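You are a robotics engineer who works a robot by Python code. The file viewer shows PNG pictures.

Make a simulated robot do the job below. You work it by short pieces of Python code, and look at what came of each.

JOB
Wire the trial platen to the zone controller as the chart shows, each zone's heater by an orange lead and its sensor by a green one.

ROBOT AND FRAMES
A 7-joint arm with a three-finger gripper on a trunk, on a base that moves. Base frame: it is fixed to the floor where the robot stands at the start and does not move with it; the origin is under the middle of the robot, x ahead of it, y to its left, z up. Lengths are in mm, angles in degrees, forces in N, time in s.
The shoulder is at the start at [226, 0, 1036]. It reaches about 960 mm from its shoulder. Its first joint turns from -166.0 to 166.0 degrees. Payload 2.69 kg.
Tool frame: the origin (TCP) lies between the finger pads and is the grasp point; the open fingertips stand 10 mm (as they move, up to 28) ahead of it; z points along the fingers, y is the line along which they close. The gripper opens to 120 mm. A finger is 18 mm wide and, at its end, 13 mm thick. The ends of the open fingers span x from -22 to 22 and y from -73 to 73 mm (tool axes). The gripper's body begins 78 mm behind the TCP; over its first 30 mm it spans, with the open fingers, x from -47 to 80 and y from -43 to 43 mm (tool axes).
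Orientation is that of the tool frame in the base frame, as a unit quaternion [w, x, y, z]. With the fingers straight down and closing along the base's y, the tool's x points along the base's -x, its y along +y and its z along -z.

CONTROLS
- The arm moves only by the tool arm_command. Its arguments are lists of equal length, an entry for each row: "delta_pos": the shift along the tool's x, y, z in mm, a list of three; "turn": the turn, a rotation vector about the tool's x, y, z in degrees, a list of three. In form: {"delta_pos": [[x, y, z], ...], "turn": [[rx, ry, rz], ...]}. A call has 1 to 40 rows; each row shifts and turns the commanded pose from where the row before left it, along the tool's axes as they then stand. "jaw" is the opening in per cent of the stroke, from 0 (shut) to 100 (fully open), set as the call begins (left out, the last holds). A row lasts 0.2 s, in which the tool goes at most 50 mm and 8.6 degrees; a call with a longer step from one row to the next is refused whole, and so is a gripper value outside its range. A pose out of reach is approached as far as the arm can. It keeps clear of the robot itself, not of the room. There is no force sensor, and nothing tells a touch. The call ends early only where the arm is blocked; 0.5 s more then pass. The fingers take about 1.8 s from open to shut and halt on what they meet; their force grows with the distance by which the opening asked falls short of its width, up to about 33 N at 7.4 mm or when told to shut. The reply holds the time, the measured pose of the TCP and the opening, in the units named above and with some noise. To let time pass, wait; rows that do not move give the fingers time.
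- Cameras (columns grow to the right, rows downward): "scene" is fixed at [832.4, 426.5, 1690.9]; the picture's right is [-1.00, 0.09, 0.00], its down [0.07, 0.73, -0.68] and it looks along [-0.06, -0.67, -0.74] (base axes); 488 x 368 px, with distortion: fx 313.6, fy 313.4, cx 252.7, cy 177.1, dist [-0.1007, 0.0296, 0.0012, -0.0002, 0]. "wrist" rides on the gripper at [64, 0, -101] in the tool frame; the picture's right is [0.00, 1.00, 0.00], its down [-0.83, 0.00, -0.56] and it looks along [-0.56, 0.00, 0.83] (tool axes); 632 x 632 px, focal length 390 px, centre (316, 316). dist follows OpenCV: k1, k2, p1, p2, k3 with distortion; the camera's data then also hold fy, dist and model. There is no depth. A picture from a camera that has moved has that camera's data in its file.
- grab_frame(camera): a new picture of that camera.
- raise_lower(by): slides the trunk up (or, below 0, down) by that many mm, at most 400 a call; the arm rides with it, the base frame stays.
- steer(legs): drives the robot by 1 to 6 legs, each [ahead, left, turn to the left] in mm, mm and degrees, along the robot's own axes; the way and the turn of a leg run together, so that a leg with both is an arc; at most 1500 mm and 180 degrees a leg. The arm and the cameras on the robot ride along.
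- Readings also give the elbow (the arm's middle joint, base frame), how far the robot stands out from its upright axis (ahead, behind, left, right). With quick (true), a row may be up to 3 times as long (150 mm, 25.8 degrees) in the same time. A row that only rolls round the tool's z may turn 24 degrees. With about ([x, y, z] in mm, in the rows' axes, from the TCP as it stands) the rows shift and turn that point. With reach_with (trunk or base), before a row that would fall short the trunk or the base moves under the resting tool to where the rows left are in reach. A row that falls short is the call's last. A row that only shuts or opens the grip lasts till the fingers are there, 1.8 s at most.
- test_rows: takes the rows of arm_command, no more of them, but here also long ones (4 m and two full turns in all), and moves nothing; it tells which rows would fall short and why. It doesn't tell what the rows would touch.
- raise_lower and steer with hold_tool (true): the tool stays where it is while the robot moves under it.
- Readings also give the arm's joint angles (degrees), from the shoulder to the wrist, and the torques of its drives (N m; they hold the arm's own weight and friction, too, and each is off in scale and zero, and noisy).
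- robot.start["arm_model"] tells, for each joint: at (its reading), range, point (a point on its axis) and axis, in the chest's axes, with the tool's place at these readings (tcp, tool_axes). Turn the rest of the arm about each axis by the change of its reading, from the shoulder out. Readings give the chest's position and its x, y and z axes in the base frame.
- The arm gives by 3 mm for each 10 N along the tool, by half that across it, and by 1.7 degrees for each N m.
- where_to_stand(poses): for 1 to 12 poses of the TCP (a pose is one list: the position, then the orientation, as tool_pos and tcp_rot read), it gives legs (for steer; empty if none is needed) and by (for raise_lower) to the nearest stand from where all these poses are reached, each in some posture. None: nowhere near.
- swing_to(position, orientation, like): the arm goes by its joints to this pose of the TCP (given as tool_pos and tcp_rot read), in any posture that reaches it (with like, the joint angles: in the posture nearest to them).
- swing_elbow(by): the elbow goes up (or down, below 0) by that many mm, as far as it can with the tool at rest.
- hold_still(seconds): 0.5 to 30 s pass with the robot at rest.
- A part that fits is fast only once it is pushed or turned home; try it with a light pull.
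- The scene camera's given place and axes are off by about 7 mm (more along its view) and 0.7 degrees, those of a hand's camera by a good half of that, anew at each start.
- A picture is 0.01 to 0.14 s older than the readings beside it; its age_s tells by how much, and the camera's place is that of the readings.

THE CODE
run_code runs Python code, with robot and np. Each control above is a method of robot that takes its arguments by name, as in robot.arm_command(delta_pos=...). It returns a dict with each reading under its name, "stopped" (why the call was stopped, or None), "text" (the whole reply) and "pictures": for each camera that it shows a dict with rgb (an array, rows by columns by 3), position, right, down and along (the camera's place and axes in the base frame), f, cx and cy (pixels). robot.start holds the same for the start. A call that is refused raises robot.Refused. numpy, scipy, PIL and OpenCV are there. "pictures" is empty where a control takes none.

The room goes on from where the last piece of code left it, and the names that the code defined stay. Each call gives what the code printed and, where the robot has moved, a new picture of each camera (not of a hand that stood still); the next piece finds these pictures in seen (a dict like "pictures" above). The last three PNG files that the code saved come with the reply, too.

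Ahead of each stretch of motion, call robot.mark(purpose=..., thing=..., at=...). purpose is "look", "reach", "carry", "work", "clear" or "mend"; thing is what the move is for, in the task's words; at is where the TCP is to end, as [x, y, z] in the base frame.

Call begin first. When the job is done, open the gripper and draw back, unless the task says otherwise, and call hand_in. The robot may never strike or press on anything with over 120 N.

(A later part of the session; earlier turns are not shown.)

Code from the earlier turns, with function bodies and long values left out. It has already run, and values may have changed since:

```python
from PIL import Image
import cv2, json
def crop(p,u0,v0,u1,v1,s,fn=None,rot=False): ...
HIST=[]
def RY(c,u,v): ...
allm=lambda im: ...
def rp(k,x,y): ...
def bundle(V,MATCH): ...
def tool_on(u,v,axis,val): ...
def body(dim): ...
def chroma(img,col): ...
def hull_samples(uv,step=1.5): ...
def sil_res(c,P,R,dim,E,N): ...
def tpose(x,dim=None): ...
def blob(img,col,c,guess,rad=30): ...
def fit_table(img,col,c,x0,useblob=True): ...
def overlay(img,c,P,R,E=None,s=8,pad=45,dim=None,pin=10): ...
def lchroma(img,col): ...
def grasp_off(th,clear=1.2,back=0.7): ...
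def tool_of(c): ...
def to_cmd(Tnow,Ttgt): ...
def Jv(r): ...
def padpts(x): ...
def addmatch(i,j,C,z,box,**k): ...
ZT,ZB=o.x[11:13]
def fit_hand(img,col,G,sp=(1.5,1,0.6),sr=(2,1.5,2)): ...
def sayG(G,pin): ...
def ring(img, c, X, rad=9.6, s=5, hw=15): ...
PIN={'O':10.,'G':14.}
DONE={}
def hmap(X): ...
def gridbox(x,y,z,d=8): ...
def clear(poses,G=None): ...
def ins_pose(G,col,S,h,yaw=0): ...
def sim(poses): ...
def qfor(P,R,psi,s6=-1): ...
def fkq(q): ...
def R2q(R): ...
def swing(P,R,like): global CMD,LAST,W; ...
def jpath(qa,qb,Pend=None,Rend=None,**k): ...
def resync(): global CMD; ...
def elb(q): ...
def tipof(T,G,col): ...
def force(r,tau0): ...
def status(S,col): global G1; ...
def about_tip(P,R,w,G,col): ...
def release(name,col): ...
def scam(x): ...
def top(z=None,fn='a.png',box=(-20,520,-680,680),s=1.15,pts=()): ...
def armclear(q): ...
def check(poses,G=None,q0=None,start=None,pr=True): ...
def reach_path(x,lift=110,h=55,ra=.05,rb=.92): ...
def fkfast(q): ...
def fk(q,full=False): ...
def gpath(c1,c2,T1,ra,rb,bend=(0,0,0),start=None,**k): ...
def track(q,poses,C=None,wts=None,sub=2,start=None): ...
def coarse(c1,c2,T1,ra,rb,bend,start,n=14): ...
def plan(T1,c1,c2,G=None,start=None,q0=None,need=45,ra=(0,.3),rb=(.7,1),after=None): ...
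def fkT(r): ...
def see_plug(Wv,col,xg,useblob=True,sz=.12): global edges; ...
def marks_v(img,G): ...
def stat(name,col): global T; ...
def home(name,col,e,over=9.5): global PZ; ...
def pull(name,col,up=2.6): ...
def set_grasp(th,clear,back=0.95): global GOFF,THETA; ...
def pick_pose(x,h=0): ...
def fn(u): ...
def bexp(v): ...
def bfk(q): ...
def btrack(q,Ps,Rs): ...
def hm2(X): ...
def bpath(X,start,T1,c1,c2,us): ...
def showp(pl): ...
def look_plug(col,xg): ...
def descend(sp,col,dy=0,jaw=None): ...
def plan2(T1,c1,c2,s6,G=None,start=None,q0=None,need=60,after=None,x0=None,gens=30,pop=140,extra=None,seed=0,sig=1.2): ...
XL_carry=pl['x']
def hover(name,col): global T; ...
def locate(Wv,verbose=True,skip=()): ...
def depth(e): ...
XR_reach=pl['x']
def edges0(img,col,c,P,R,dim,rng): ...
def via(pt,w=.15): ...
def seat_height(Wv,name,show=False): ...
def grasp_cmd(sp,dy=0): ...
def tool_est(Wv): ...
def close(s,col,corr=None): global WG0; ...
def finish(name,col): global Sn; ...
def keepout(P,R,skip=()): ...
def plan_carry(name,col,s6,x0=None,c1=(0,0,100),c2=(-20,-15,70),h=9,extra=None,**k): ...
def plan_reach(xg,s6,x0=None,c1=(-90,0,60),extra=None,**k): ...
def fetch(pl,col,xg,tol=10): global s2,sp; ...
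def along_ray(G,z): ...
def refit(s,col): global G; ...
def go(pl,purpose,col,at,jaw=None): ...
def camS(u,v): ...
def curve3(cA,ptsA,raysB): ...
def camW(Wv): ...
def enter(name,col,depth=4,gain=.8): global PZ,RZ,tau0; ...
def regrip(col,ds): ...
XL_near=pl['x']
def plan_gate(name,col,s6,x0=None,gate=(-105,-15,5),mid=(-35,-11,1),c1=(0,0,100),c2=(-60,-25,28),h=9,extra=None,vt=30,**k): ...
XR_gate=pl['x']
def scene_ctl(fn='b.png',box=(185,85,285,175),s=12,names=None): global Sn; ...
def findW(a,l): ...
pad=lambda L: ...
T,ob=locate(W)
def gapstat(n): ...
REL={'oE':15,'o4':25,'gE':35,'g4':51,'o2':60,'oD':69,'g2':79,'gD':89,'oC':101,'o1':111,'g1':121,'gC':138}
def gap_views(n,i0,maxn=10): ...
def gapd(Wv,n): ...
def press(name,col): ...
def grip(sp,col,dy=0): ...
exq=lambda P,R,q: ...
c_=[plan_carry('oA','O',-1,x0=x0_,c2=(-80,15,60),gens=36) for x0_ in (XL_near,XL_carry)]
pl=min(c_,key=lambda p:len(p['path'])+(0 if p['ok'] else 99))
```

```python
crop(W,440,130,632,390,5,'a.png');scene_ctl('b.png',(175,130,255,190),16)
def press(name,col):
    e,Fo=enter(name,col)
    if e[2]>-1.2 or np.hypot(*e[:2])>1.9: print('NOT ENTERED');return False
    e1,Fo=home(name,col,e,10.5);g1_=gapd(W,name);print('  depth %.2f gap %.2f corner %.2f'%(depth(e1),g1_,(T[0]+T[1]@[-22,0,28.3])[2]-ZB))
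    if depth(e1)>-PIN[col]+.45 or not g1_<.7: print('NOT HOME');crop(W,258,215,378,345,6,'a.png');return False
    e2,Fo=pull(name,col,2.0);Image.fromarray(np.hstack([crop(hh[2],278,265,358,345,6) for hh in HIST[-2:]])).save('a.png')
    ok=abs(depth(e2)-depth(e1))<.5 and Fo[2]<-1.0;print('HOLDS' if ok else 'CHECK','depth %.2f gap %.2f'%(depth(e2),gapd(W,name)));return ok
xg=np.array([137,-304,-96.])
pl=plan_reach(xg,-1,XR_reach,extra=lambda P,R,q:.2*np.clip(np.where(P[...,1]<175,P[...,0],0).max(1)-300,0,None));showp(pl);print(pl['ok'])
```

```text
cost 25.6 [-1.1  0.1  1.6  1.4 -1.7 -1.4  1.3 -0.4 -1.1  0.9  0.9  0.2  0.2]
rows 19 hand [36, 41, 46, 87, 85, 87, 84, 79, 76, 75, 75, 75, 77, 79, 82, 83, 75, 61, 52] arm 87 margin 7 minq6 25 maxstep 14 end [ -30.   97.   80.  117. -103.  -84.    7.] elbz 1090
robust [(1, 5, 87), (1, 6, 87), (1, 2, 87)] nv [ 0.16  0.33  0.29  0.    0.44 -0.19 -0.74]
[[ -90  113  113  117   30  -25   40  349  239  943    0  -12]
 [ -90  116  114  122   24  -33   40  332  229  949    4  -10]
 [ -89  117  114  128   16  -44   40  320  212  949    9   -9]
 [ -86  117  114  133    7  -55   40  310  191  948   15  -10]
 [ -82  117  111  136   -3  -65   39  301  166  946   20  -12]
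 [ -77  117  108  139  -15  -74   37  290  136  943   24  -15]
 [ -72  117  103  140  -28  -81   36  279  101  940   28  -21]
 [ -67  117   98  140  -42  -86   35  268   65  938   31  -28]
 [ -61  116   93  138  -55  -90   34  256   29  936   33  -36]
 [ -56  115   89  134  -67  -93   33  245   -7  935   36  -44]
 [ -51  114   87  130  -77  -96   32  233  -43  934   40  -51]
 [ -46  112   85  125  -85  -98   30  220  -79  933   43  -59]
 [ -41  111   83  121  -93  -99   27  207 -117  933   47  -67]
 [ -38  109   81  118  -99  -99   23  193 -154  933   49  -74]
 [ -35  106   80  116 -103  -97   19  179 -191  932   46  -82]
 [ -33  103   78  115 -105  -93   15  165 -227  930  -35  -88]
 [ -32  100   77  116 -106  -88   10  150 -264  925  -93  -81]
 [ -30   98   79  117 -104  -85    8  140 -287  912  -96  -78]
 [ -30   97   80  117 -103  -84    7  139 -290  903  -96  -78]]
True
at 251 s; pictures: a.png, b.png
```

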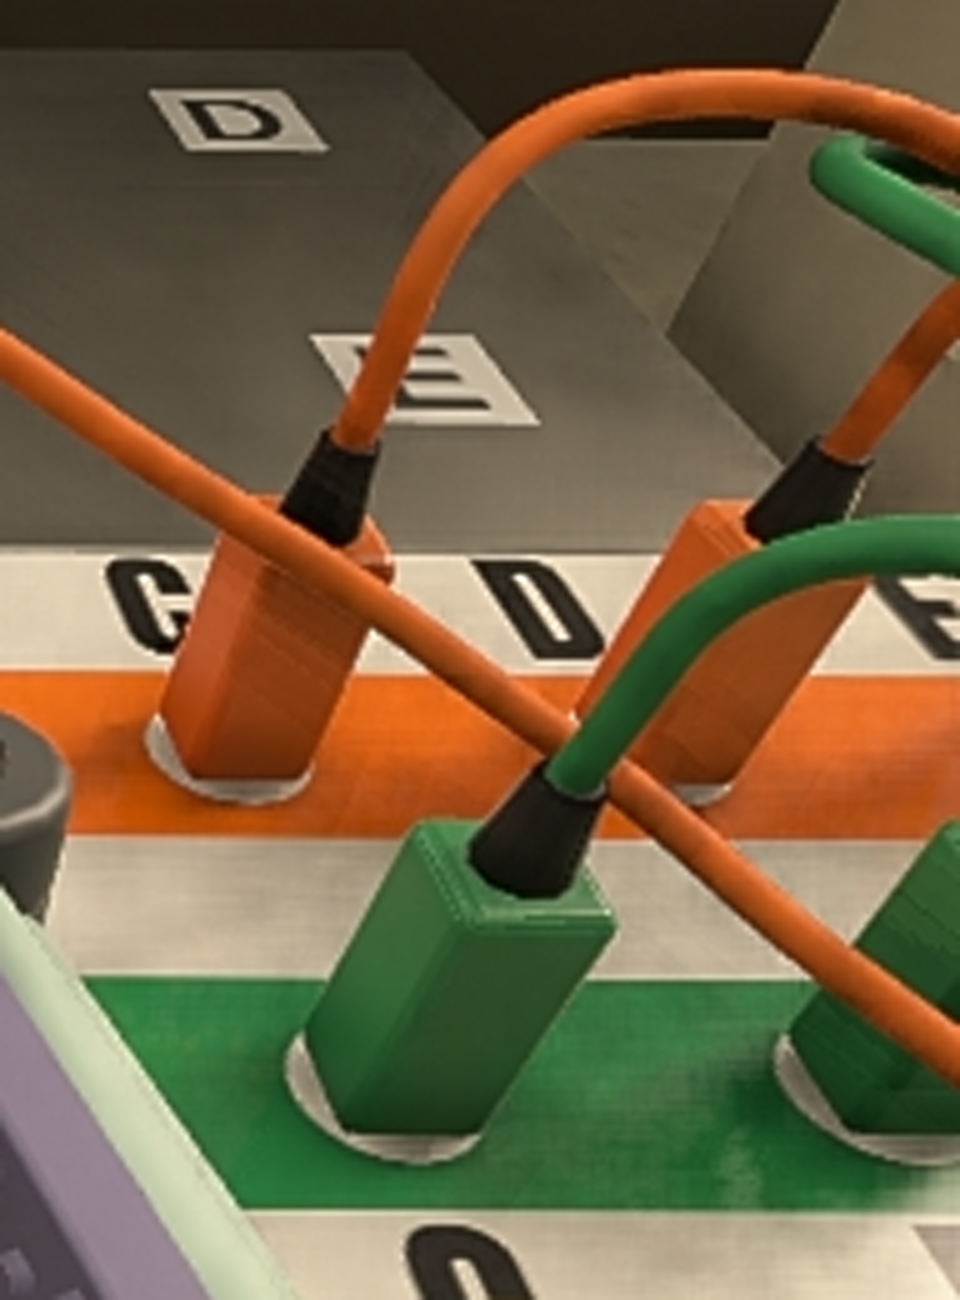

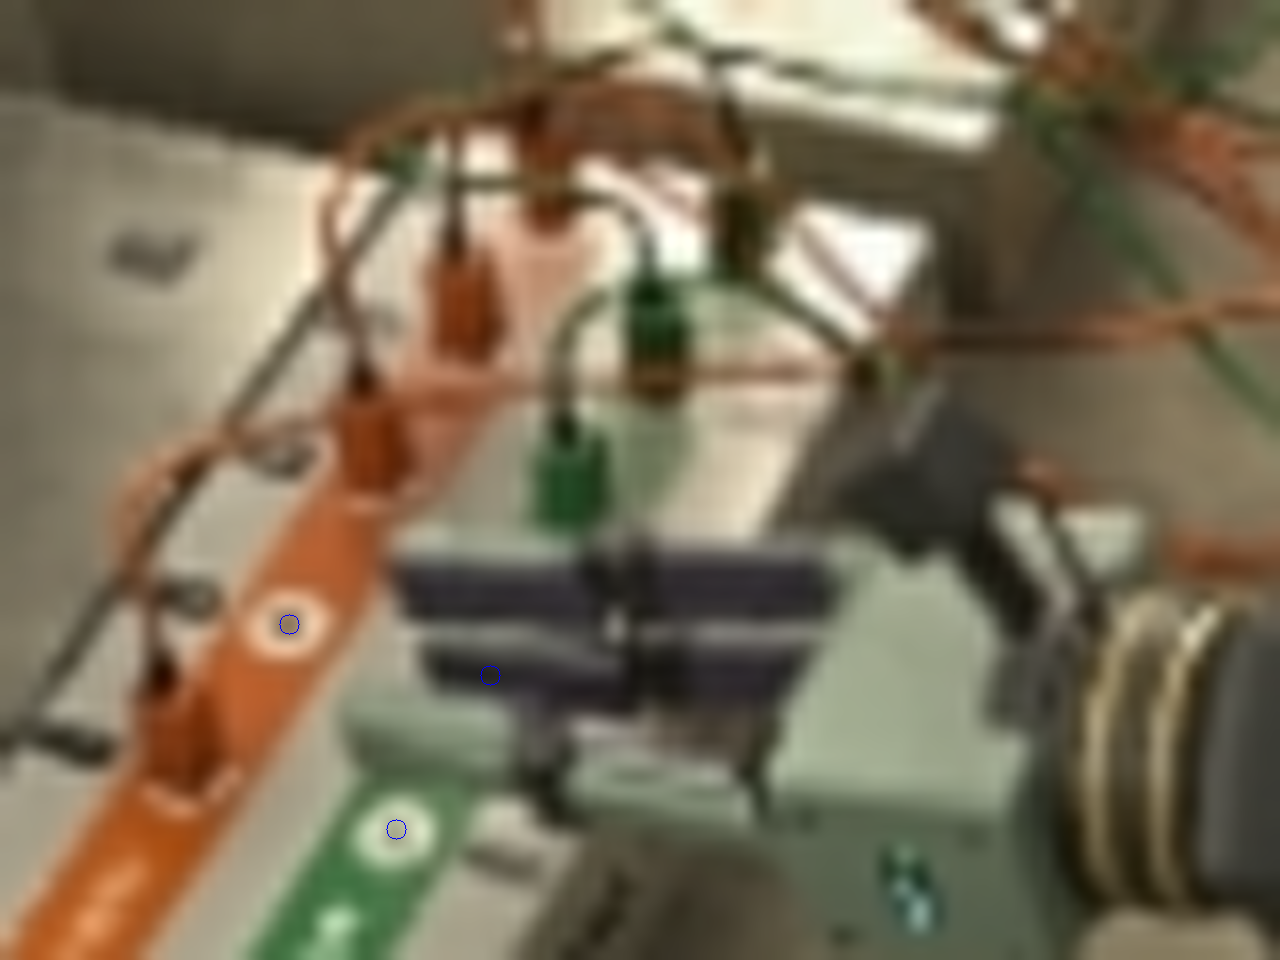

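```python
ok=fetch(pl,'O',xg);print(ok)
```

```text
t 254.9 stop None w 21.2 cmd [ 138.51 -289.68  902.63] q [-29.2, 93.3, 76.9, 117.5, -100.7, -88.1, 6.5] chestz 1038.1
   pos [-1.21  1.68  1.57] [ 0.01  0.25 -0.11] | fk [-1.56  1.67  0.73] [-0.01  0.24 -0.19] | cam [-1.13  3.03  3.37] [0.02 0.15 0.12]
  dq [ 1. -4. -3.  0.  2. -4. -1.]
  plug at [ 136.07 -302.3   -98.77] free dz [4.1, -5.4] n 58 rms [0.33, 0.5] in tool [ 2.21  0.81 80.82] yaw -2.7
t 256.1 stop None w 21.2 cmd [ 139.63 -290.22  850.7 ] q [-29.6, 90.0, 82.7, 118.6, -95.3, -84.8, 9.6] chestz 1036.0
   pos [-1.43  2.64  1.5 ] [ 0.1  -0.06 -0.25] | fk [-0.81  1.96  2.32] [ 0.25  0.02 -0.18] | cam [-0.61  2.22  2.61] [ 0.26 -0.03  0.04]
  plug at [ 135.97 -302.28  -98.78] free dz [-0.5, 0.6] n 120 rms [0.23, 0.35] in tool [-8.63 -0.52 29.92] yaw 0.1
  off [-0.27 -0.52 -0.03] [0.04, 12.79, -10.82, -0.24, -0.04, 0.57, -0.01] [-613.0, 0.0]
  width 14.0 dx [ 0.49 -0.04 -0.   -0.16 -0.   -0.04] sd 0.31
  plug [-9.11 -0.04 30.02] pitch 11.77 yaw -0.04 roll 0.16 tip [-33.58  -0.06  35.12]
  back 2.7
True
at 257 s; pictures: scene, wrist, a.png
```

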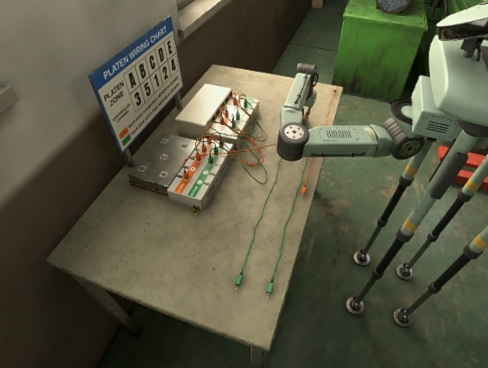

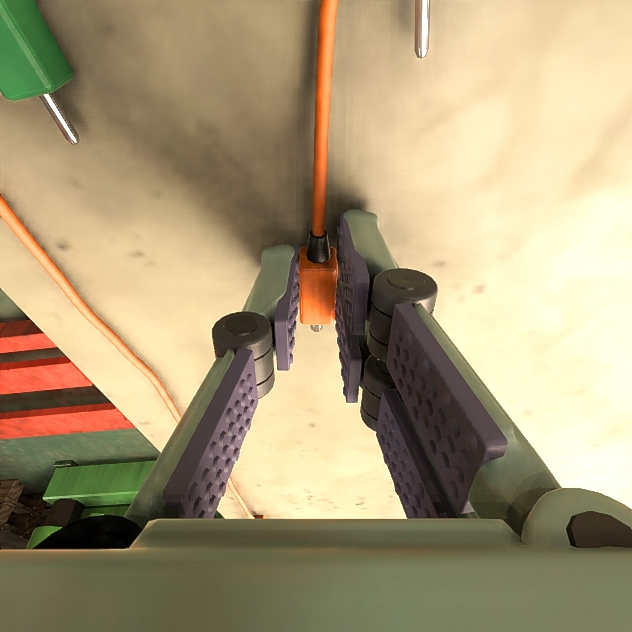

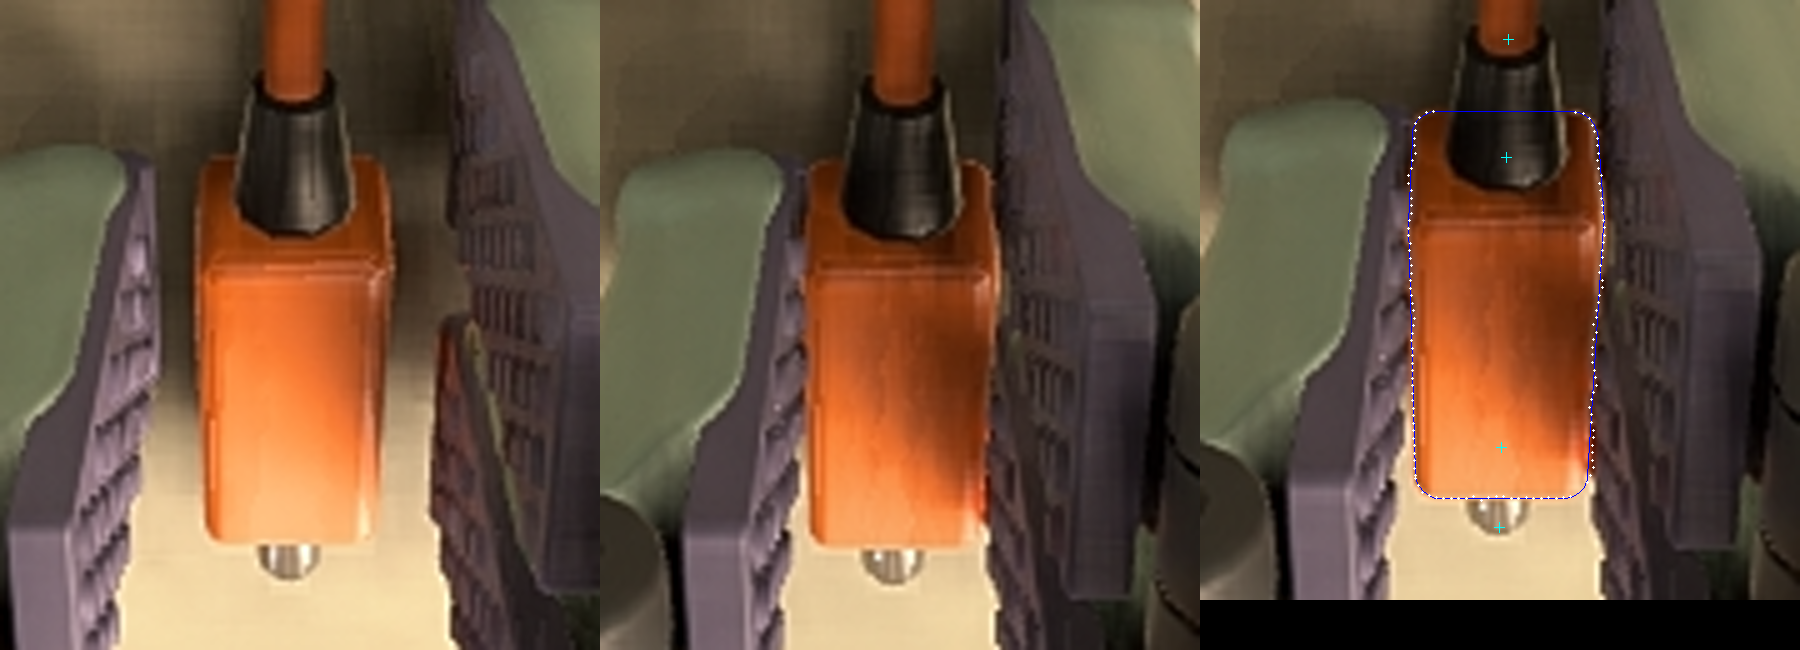

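```python
scene_ctl('b.png',(220,88,275,148),20)
def gridcrop(Wv,u0,v0,u1,v1,s):
    im=crop(Wv,u0,v0,u1,v1,s).copy()
    for u in range((u0+19)//20*20,u1,20): cv2.putText(im,str(u),(int((u-u0)*s)-14,12),0,.45,(0,255,255));cv2.line(im,(int((u-u0+.5)*s),14),(int((u-u0+.5)*s),24),(0,255,255))
    for v in range((v0+19)//20*20,v1,20):
        cv2.putText(im,str(v),(0,int((v-v0)*s)+5),0,.45,(0,255,255))
        for u in range((u0+19)//20*20,u1,20): cv2.circle(im,(int((u-u0+.5)*s),int((v-v0+.5)*s)),1,(0,0,255),-1)
    return im
Image.fromarray(np.hstack([gridcrop(HIST[121][2],400,100,632,440,3),gridcrop(HIST[116][2],400,130,632,470,3)])).save('a.png')
print(HIST[116][1][0],HIST[121][1][0])
```

```text
[360.61 -78.8  929.83] [306.21 -78.54 936.94]
at 257 s; pictures: b.png, a.png
```

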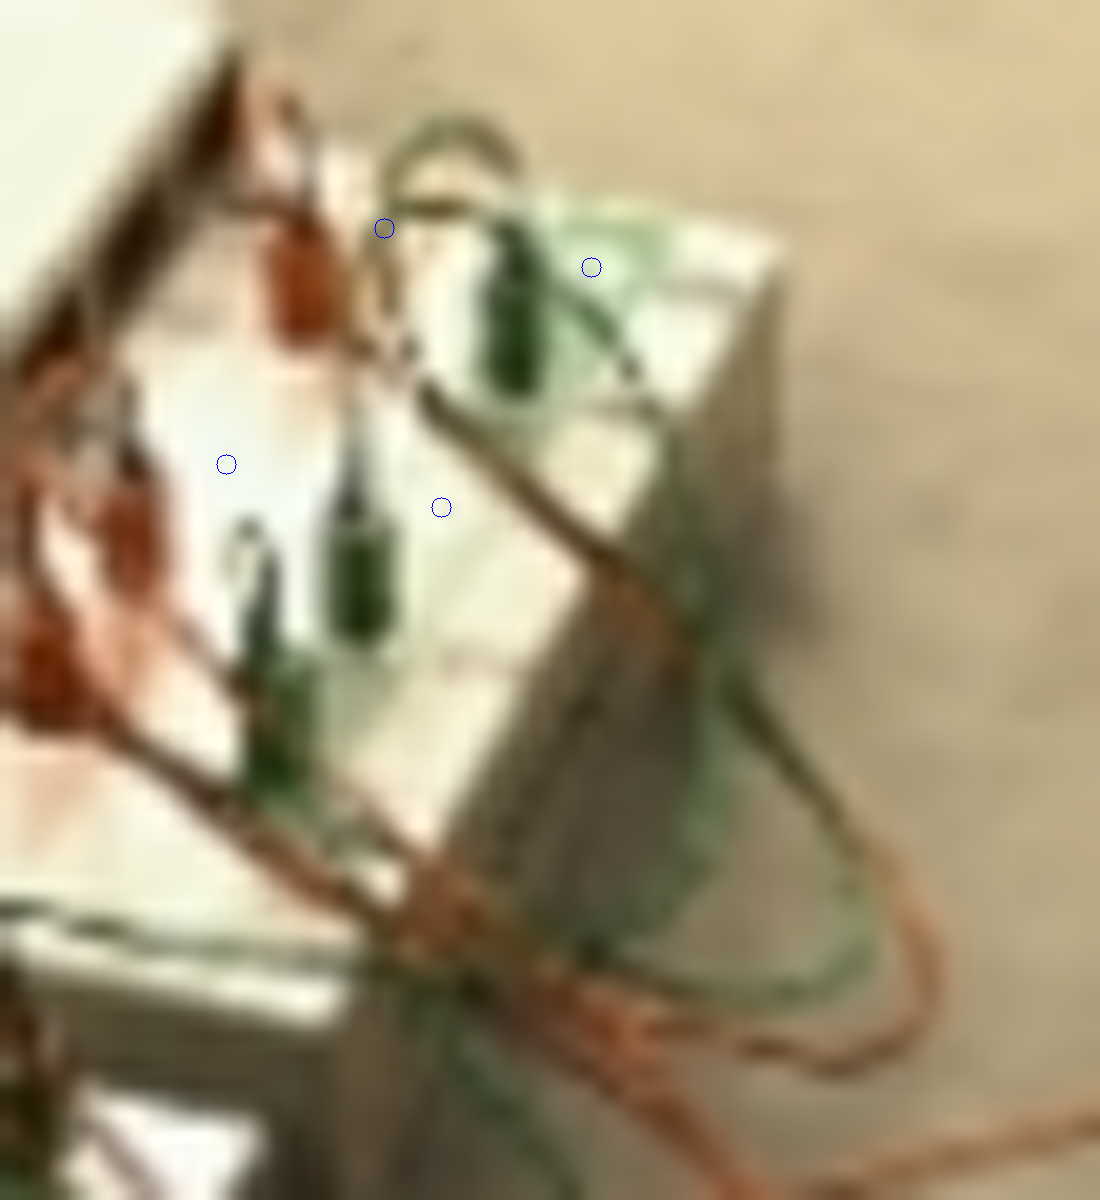

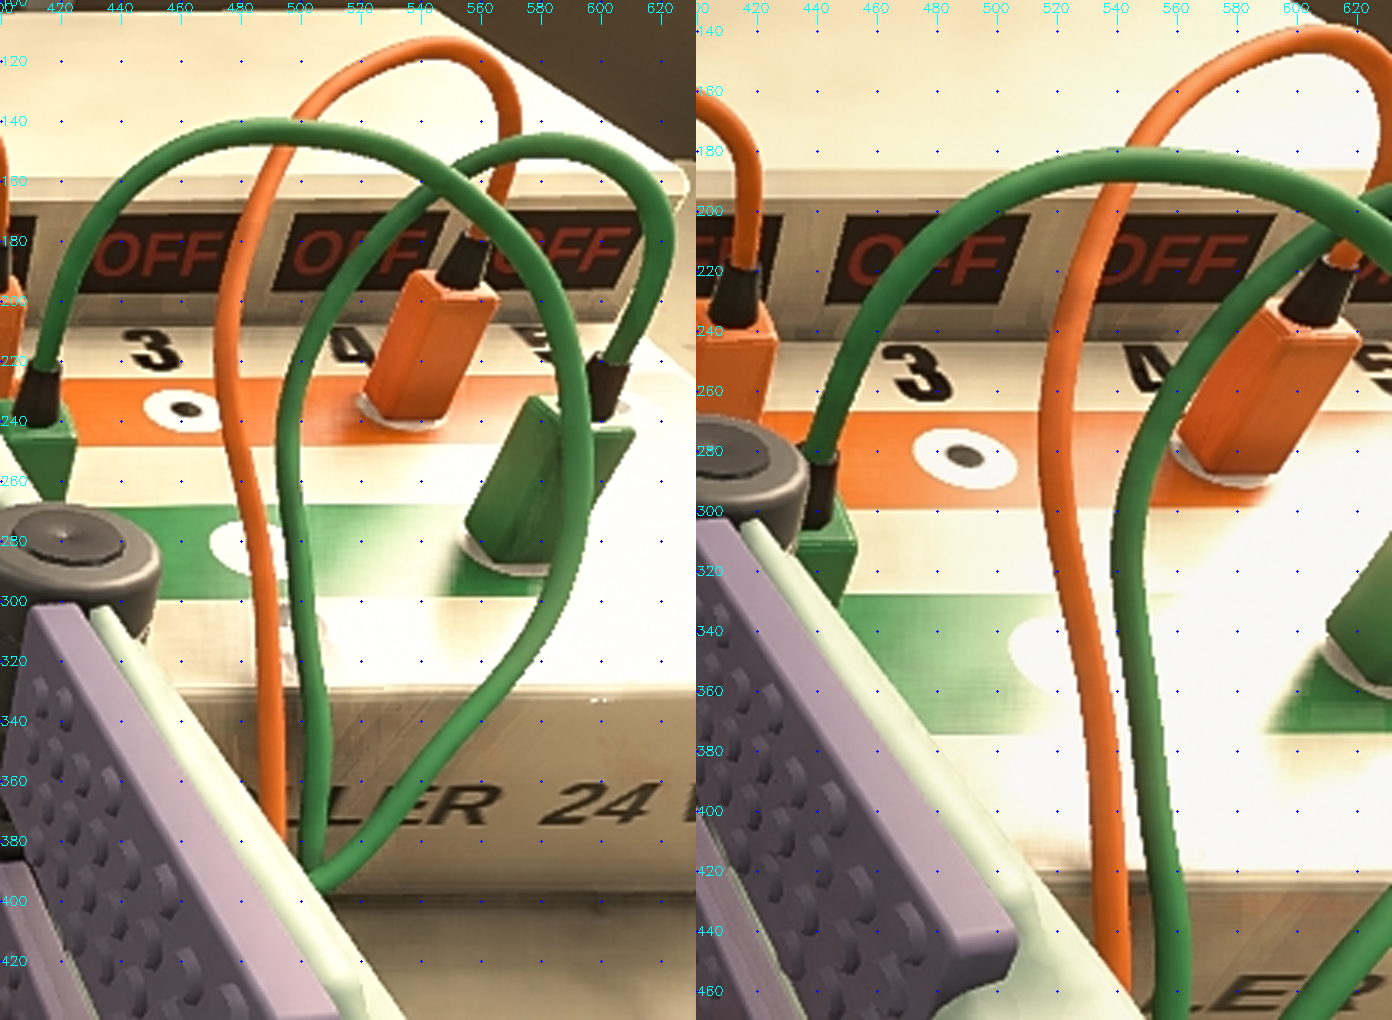

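```python
sv=dict(DONE);DONE.pop('oA');DONE.pop('gC');cA=camW(HIST[121][2]);DONE.pop('g1');DONE.pop('o1');DONE.pop('oC');DONE.pop('gD');cB=camW(HIST[79][2]);DONE.update(sv)
S20=lambda L:[camS(220+u/20-.5,88+v/20-.5) for u,v in L]
W79=lambda L:[RY(cB,u/1.7-.2,v/1.7-.2) for u,v in L]
o4A=[(569,140),(560,121),(543,115),(510,129),(488,160),(477,200),(475,230),(481,260),(488,300),(490,340),(491,375)]
g4A=[(618,195),(617,165),(585,148),(550,158),(520,185),(500,220),(495,255),(499,300),(505,350),(504,385)]
g2A=[(418,205),(435,170),(465,149),(495,143),(530,151),(565,173),(587,205),(593,250),(585,300),(560,335),(530,372)]
print('o4 scene\n',curve3(cA,o4A,S20([(300,160),(290,100),(255,90),(250,160),(290,250),(360,345),(430,400),(600,570),(680,660),(860,860),(935,960)])).round())
print('o4 wrist\n',curve3(cA,o4A[:7],W79([(825,280),(828,220),(812,192),(780,182),(740,190),(700,212),(675,245),(660,280),(640,355)])).round())
print('g4 scene\n',curve3(cA,g4A,S20([(515,200),(500,150),(470,130),(400,170),(380,260),(400,340),(430,395),(620,560),(730,690),(860,880),(860,960)])).round())
print('g4 wrist\n',curve3(cA,g4A[:7],W79([(875,350),(885,290),(868,258),(830,245),(795,252),(760,275),(725,305),(700,345),(680,410)])).round())
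print('g2 scene\n',curve3(cA,g2A,S20([(355,480),(350,400),(345,300),(370,220),(430,205),(520,240),(600,320),(660,410),(700,550),(720,720),(690,860),(600,950)])).round())
print('g2 wrist\n',curve3(cA,g2A,W79([(537,370),(543,310),(560,270),(610,228),(680,222),(760,245),(830,305),(868,400),(875,500),(870,580),(862,660)])).round())
```

```text
o4 scene
 [[ 437. -218.   63.    0.]
 [ 432. -206.   74.    0.]
 [ 426. -192.   79.    0.]
 [ 429. -179.   71.    0.]
 [ 413. -165.   61.    0.]
 [ 395. -158.   48.    0.]
 [ 379. -154.   40.    0.]
 [ 371. -158.   28.    0.]
 [ 359. -162.   12.    0.]
 [ 345. -163.   -3.    0.]
 [ 334. -164.  -16.    0.]]
o4 wrist
 [[ 323. -146.  102.    0.]
 [ 438. -210.   72.    0.]
 [ 417. -188.   81.    0.]
 [ 428. -179.   71.    0.]
 [ 411. -164.   62.    0.]
 [ 395. -158.   48.    0.]
 [ 385. -156.   42.    4.]]
g4 scene
 [[ 416. -246.   40.    0.]
 [ 397. -221.   64.    0.]
 [ 377. -188.   80.    0.]
 [ 403. -191.   66.    0.]
 [ 402. -181.   52.    0.]
 [ 393. -172.   38.    0.]
 [ 379. -168.   26.    0.]
 [ 360. -168.   11.    0.]
 [ 343. -171.   -7.    0.]
 [ 330. -170.  -20.    0.]]
g4 wrist
 [[ 295. -145.   99.    0.]
 [ 391. -217.   67.    0.]
 [ 389. -197.   75.    0.]
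 [ 425. -204.   57.    0.]
 [ 403. -181.   52.    0.]
 [ 397. -174.   35.    0.]
 [ 384. -170.   26.    3.]]
g2 scene
 [[ 388. -126.   49.    0.]
 [ 390. -132.   65.    0.]
 [ 395. -145.   73.    0.]
 [ 348. -137.   92.    0.]
 [ 395. -176.   72.    0.]
 [ 398. -198.   60.    0.]
 [ 416. -231.   34.    0.]
 [ 450. -278.  -19.    0.]
 [ 352. -205.   18.    0.]
 [ 341. -192.    5.    0.]
 [ 331. -180.  -10.    0.]]
g2 wrist
 [[ 390. -127.   48.    0.]
 [ 386. -130.   67.    0.]
 [ 371. -136.   82.    0.]
 [ 341. -134.   95.    0.]
 [ 307. -127.  105.    0.]
 [ 287. -125.  108.    0.]
 [ 402. -220.   42.    0.]
 [ 407. -241.    9.    0.]
 [ 421. -268.  -42.    0.]
 [ 515. -350. -176.    0.]
 [1085. -839. -957.    1.]]
at 257 s; pictures: none, as the robot has not moved
```

```python
pl=plan_gate('o3','O',-1,x0=XR_gate,gate=(-108,-10,4),mid=(-42,-13,-5),c2=(-60,-14,28),vt=26,extra=lambda P,R,q:.2*np.clip(np.where(P[...,1]<-205,P[...,0],0).max(1)-270,0,None));showp(pl);print(pl['ok'])
```

```text
cost 19.1 [-0.9 -1.4  2.6  1.2 -0.7 -1.3  1.3  0.1 -0.3 -0.6 -0.3  0.9  0. ]
rows 18 hand [6, 23, 34, 40, 45, 49, 53, 57, 60, 61, 63, 65, 66, 68, 71, 73, 73, 69] arm 80 margin 11 minq6 85 maxstep 9 end [-33. 113. 112. 135. -16. -90.  58.] elbz 1166
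robust [(1, 10, 79), (1, 10, 79), (1, 7, 79)] nv [-0.08  0.6   0.36 -0.   -0.37  0.6   0.06]
rows 22 hand [7, 24, 34, 41, 46, 50, 54, 58, 60, 62, 64, 66, 68, 70, 73, 71, 3, 2, 2, 3, 4, 5] arm 73 margin 11 minq6 74 maxstep 10 end [-32. 111. 114. 117. -14. -74.  61.] elbz 1153
keepout 19
tip [(283, -208, 7), (292, -202, 9), (299, -197, 11), (306, -193, 14), (314, -190, 17), (328, -186, 15), (352, -183, 8), (376, -183, 6), (399, -182, 6), (421, -179, 7), (435, -176, 9), (439, -175, 9)]
[[ -29   90   82  118  -96  -85   10  141 -290  860  -97  -78]
 [ -29   93   80  117  -97  -88   14  152 -283  879  -86  -80]
 [ -28   96   80  116  -95  -90   21  168 -273  891  -56  -82]
 [ -28   98   80  115  -93  -91   28  185 -264  900  -25  -81]
 [ -29  100   81  115  -90  -92   35  201 -253  906   -7  -78]
 [ -30  101   81  116  -87  -92   42  219 -242  912    1  -73]
 [ -31  103   82  116  -84  -91   49  236 -231  918    4  -69]
 [ -33  104   83  118  -79  -90   55  253 -219  923    5  -64]
 [ -34  105   84  120  -74  -88   60  265 -210  927    5  -58]
 [ -36  107   86  123  -68  -86   62  274 -203  930    5  -52]
 [ -37  108   89  126  -61  -85   62  280 -198  933    5  -45]
 [ -37  110   92  129  -53  -85   62  284 -194  935    4  -38]
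 [ -37  111   96  132  -44  -86   60  286 -192  936    3  -31]
 [ -36  112  100  135  -35  -87   59  288 -190  937    2  -24]
 [ -34  113  106  136  -25  -89   58  290 -189  938    1  -17]
 [ -33  113  112  136  -16  -90   58  300 -186  934    0  -12]
 [ -33  112  113  132  -15  -87   58  324 -183  927    0  -12]
 [ -33  112  114  128  -14  -83   59  349 -183  925    0  -12]
 [ -32  112  114  124  -14  -80   60  372 -182  925    0  -12]
 [ -32  111  114  120  -14  -77   61  393 -179  926    0  -12]
 [ -32  111  114  118  -14  -74   61  407 -176  928    0  -12]
 [ -32  111  114  117  -14  -74   61  412 -175  928    0  -12]]
True
at 257 s; pictures: none, as the robot has not moved
```

```python
if go(pl,'carry','O',pl['T'][0]): e=hover('o3','O')
```

```text
t 261.8 stop None w 14.0 cmd [ 411.94 -174.87  928.03] q [-35.1, 105.7, 109.5, 117.5, -12.3, -74.7, 67.9] chestz 1037.0
   pos [-0.71  2.7   1.97] [0.08 0.28 0.04] | fk [-0.79  1.19  1.33] [ 0.04  0.25 -0.07] | cam [-1.    2.64  4.3 ] [-0.17  0.34  0.01]
  dq [-3. -5. -5.  0.  2. -1.  6.]
  locate [-0.74 -0.87 -0.7  -0.01  0.02 -0.01] [('o3', 74), ('g3', 89)] maxres 0.11
  tip-socket [-2.31  0.82 10.19] axis [-0.01 -0.   -1.  ] slip px [-0.54 -0.93]
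at 262 s; pictures: scene, wrist, a.png
```

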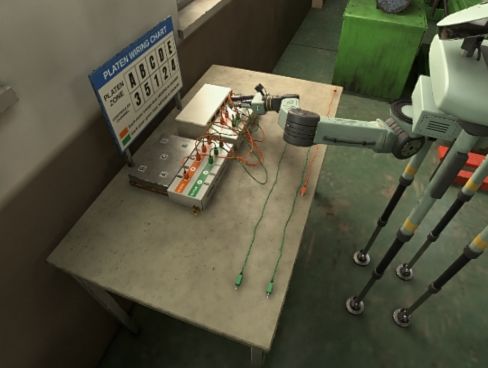

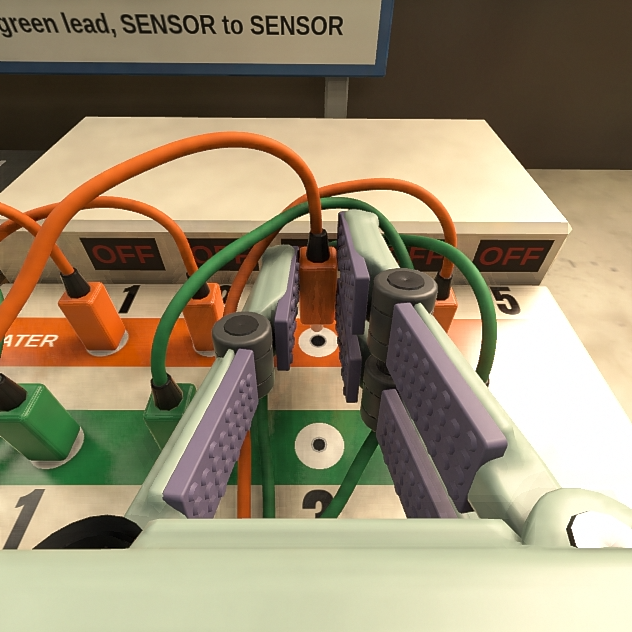

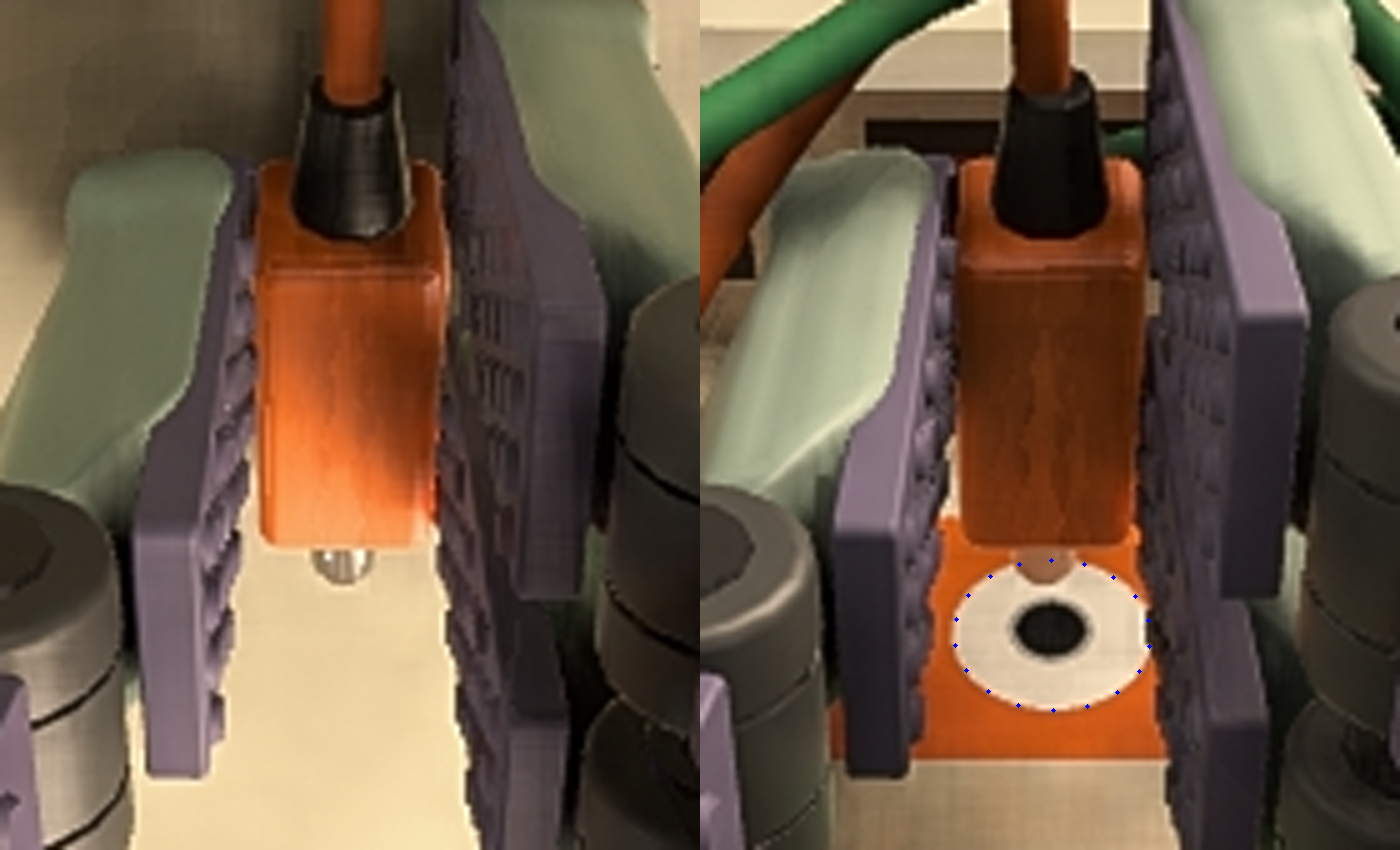

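```python
finish('o3','O')
```

```text
tip-socket [ 1.15  0.11 -3.06] rings 1 F [-0.5   0.73  4.  ] slip px [-0.55 -0.15] axis [ 0.01  0.   -1.  ]
  tip-socket [  1.03   0.1  -10.81] rings 1 F [ 0.76  3.21 18.89] slip px [-0.55 -0.26] axis [ 0.01  0.   -1.  ]
  depth -9.93 gap 0.11 corner 1.89
  tip-socket [  0.75   0.11 -10.25] rings 1 F [-0.07  2.43 -4.16] slip px [-0.54 -0.23] axis [-0.  0. -1.]
HOLDS depth -9.62 gap 0.11
t 267.0 stop None w 21.2 cmd [ 358.62 -175.53  937.7 ] q [-36.9, 107.0, 108.2, 127.2, -12.4, -82.5, 66.5] chestz 1037.5
   pos [-0.77 -0.08  1.2 ] [ 0.12 -0.08 -0.05] | fk [-1.37 -0.   -0.1 ] [ 0.11 -0.12 -0.08] | cam [-2.5   0.89  1.19] [-0.1  -0.14  0.08]
gap [-0.24  0.25]
at 267 s; pictures: scene, wrist, a.png, c.png, b.png
```

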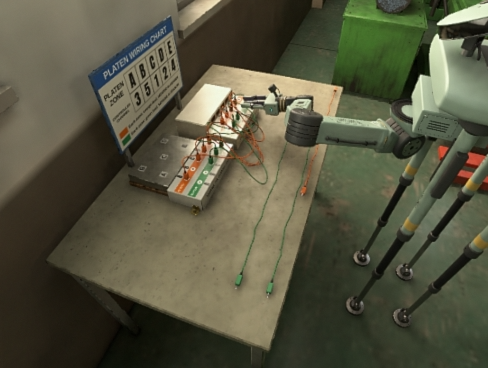

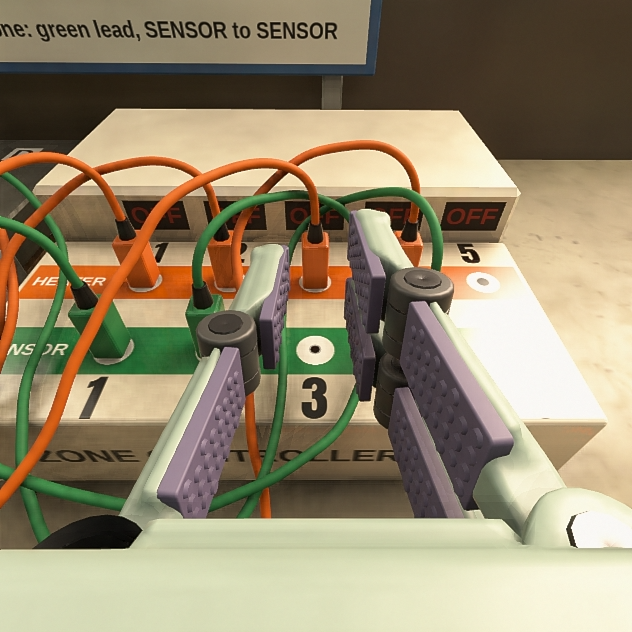

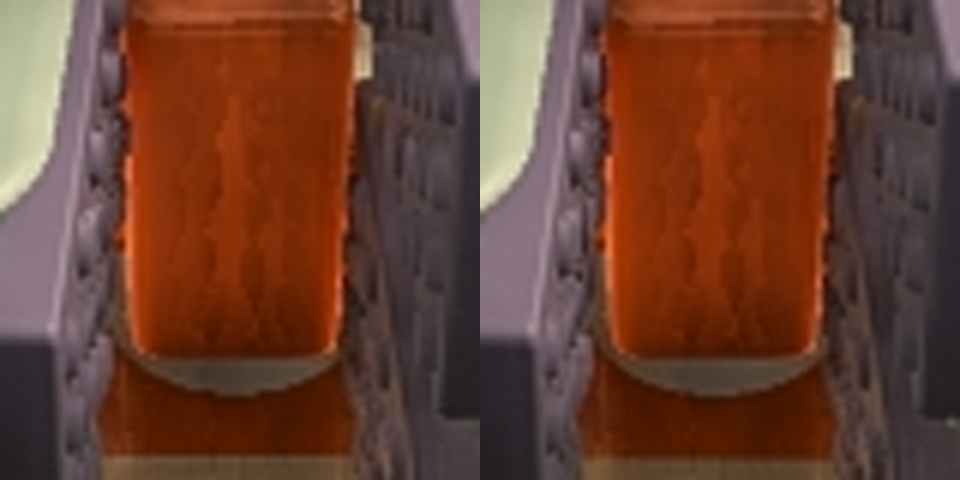

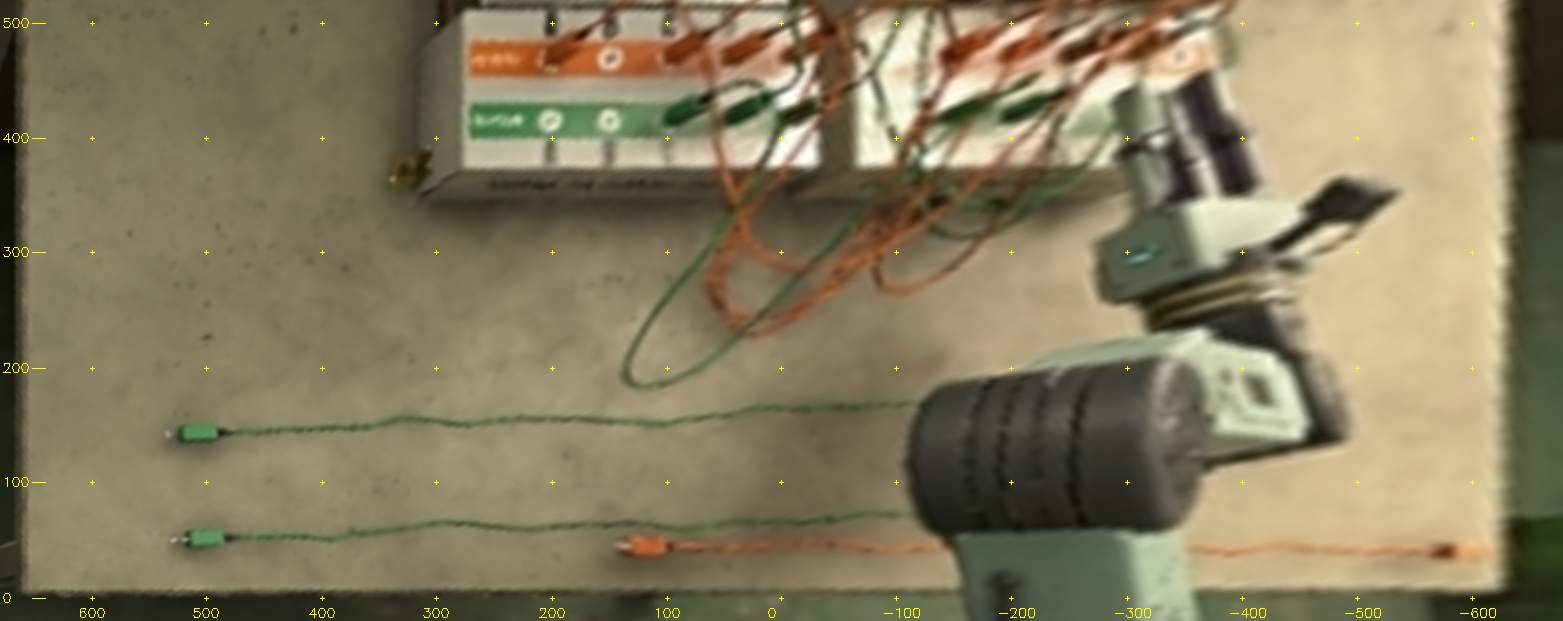

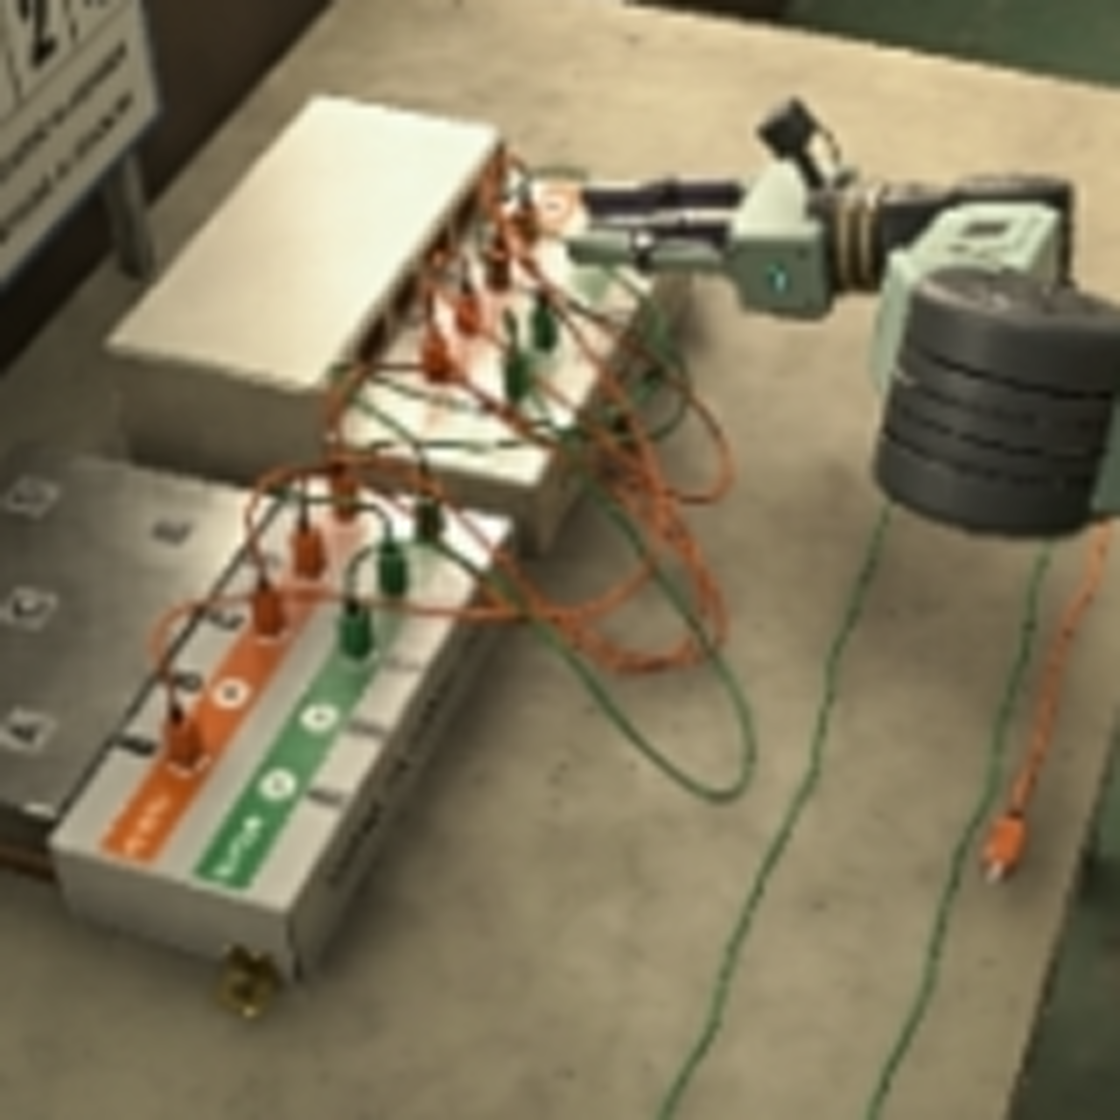

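```python
REL['oA']=147;REL['o3']=len(HIST)-1
o=gap_views('g1',REL['g1']);Image.fromarray(cv2.resize(np.hstack(o),None,fx=1.5,fy=1.5)).save('a.png')
set_grasp(12,2.3,2.2);xg=np.array([174,-203,-88.])
pl=plan_reach(xg,-1,XR_reach,c1=(-90,0,50));showp(pl);print(pl['ok'])
```

```text
grasp 12 [-8.55  0.   29.99]
cost 18.2 [-1.  -0.9  1.   0.7 -0.8 -1.3  1.1 -0.2  0.7 -0.4 -0.1 -0.1 -0.4]
rows 19 hand [35, 40, 69, 99, 97, 95, 93, 92, 91, 90, 90, 89, 89, 89, 86, 82, 75, 61, 52] arm 89 margin 14 minq6 81 maxstep 10 end [ -44.   92.   76.  120. -101.  -90.   11.] elbz 1055
robust [(1, 6, 68), (1, 13, 89), (1, 10, 89)] nv [ 0.21  0.6   0.37 -0.   -0.23  0.14 -0.62]
[[ -37  107  107  128  -13  -83   67  351 -175  942    0  -12]
 [ -39  108  103  131  -20  -83   67  332 -174  949    0  -16]
 [ -42  108   98  133  -30  -82   67  319 -172  952    0  -22]
 [ -43  108   93  132  -39  -81   67  309 -170  953    0  -28]
 [ -44  107   89  131  -48  -81   68  300 -168  954    0  -35]
 [ -44  106   85  129  -56  -82   68  291 -167  953    1  -41]
 [ -44  105   82  127  -63  -84   66  282 -166  952    1  -47]
 [ -44  104   80  125  -70  -86   64  273 -166  951    1  -52]
 [ -43  103   79  123  -75  -88   61  263 -166  950    2  -58]
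 [ -42  103   77  122  -80  -90   56  254 -166  948    2  -62]
 [ -42  102   76  120  -84  -92   51  244 -168  946    1  -67]
 [ -41  101   76  119  -88  -93   45  234 -169  944   -1  -71]
 [ -41  100   75  118  -91  -94   39  225 -171  942   -5  -74]
 [ -41   99   74  118  -94  -94   33  215 -174  940  -14  -78]
 [ -42   97   74  117  -97  -94   27  205 -177  937  -31  -80]
 [ -42   96   73  117 -100  -93   21  195 -180  933  -55  -81]
 [ -43   94   73  118 -102  -92   15  184 -184  926  -78  -80]
 [ -44   92   75  119 -102  -90   11  175 -188  911  -88  -78]
 [ -44   92   76  120 -101  -90   11  173 -188  903  -88  -78]]
True
at 267 s; pictures: a.png
```

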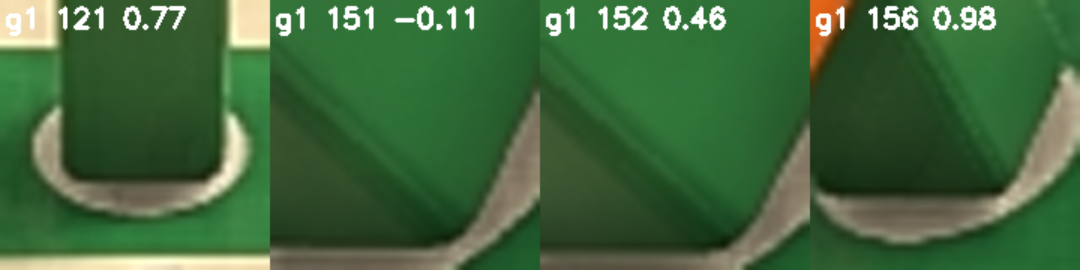

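```python
scene_ctl('b.png',(215,88,275,168),15);Image.fromarray(gridcrop(W,0,140,340,520,3)).save('a.png')
```

```text
at 267 s; pictures: b.png, a.png
```

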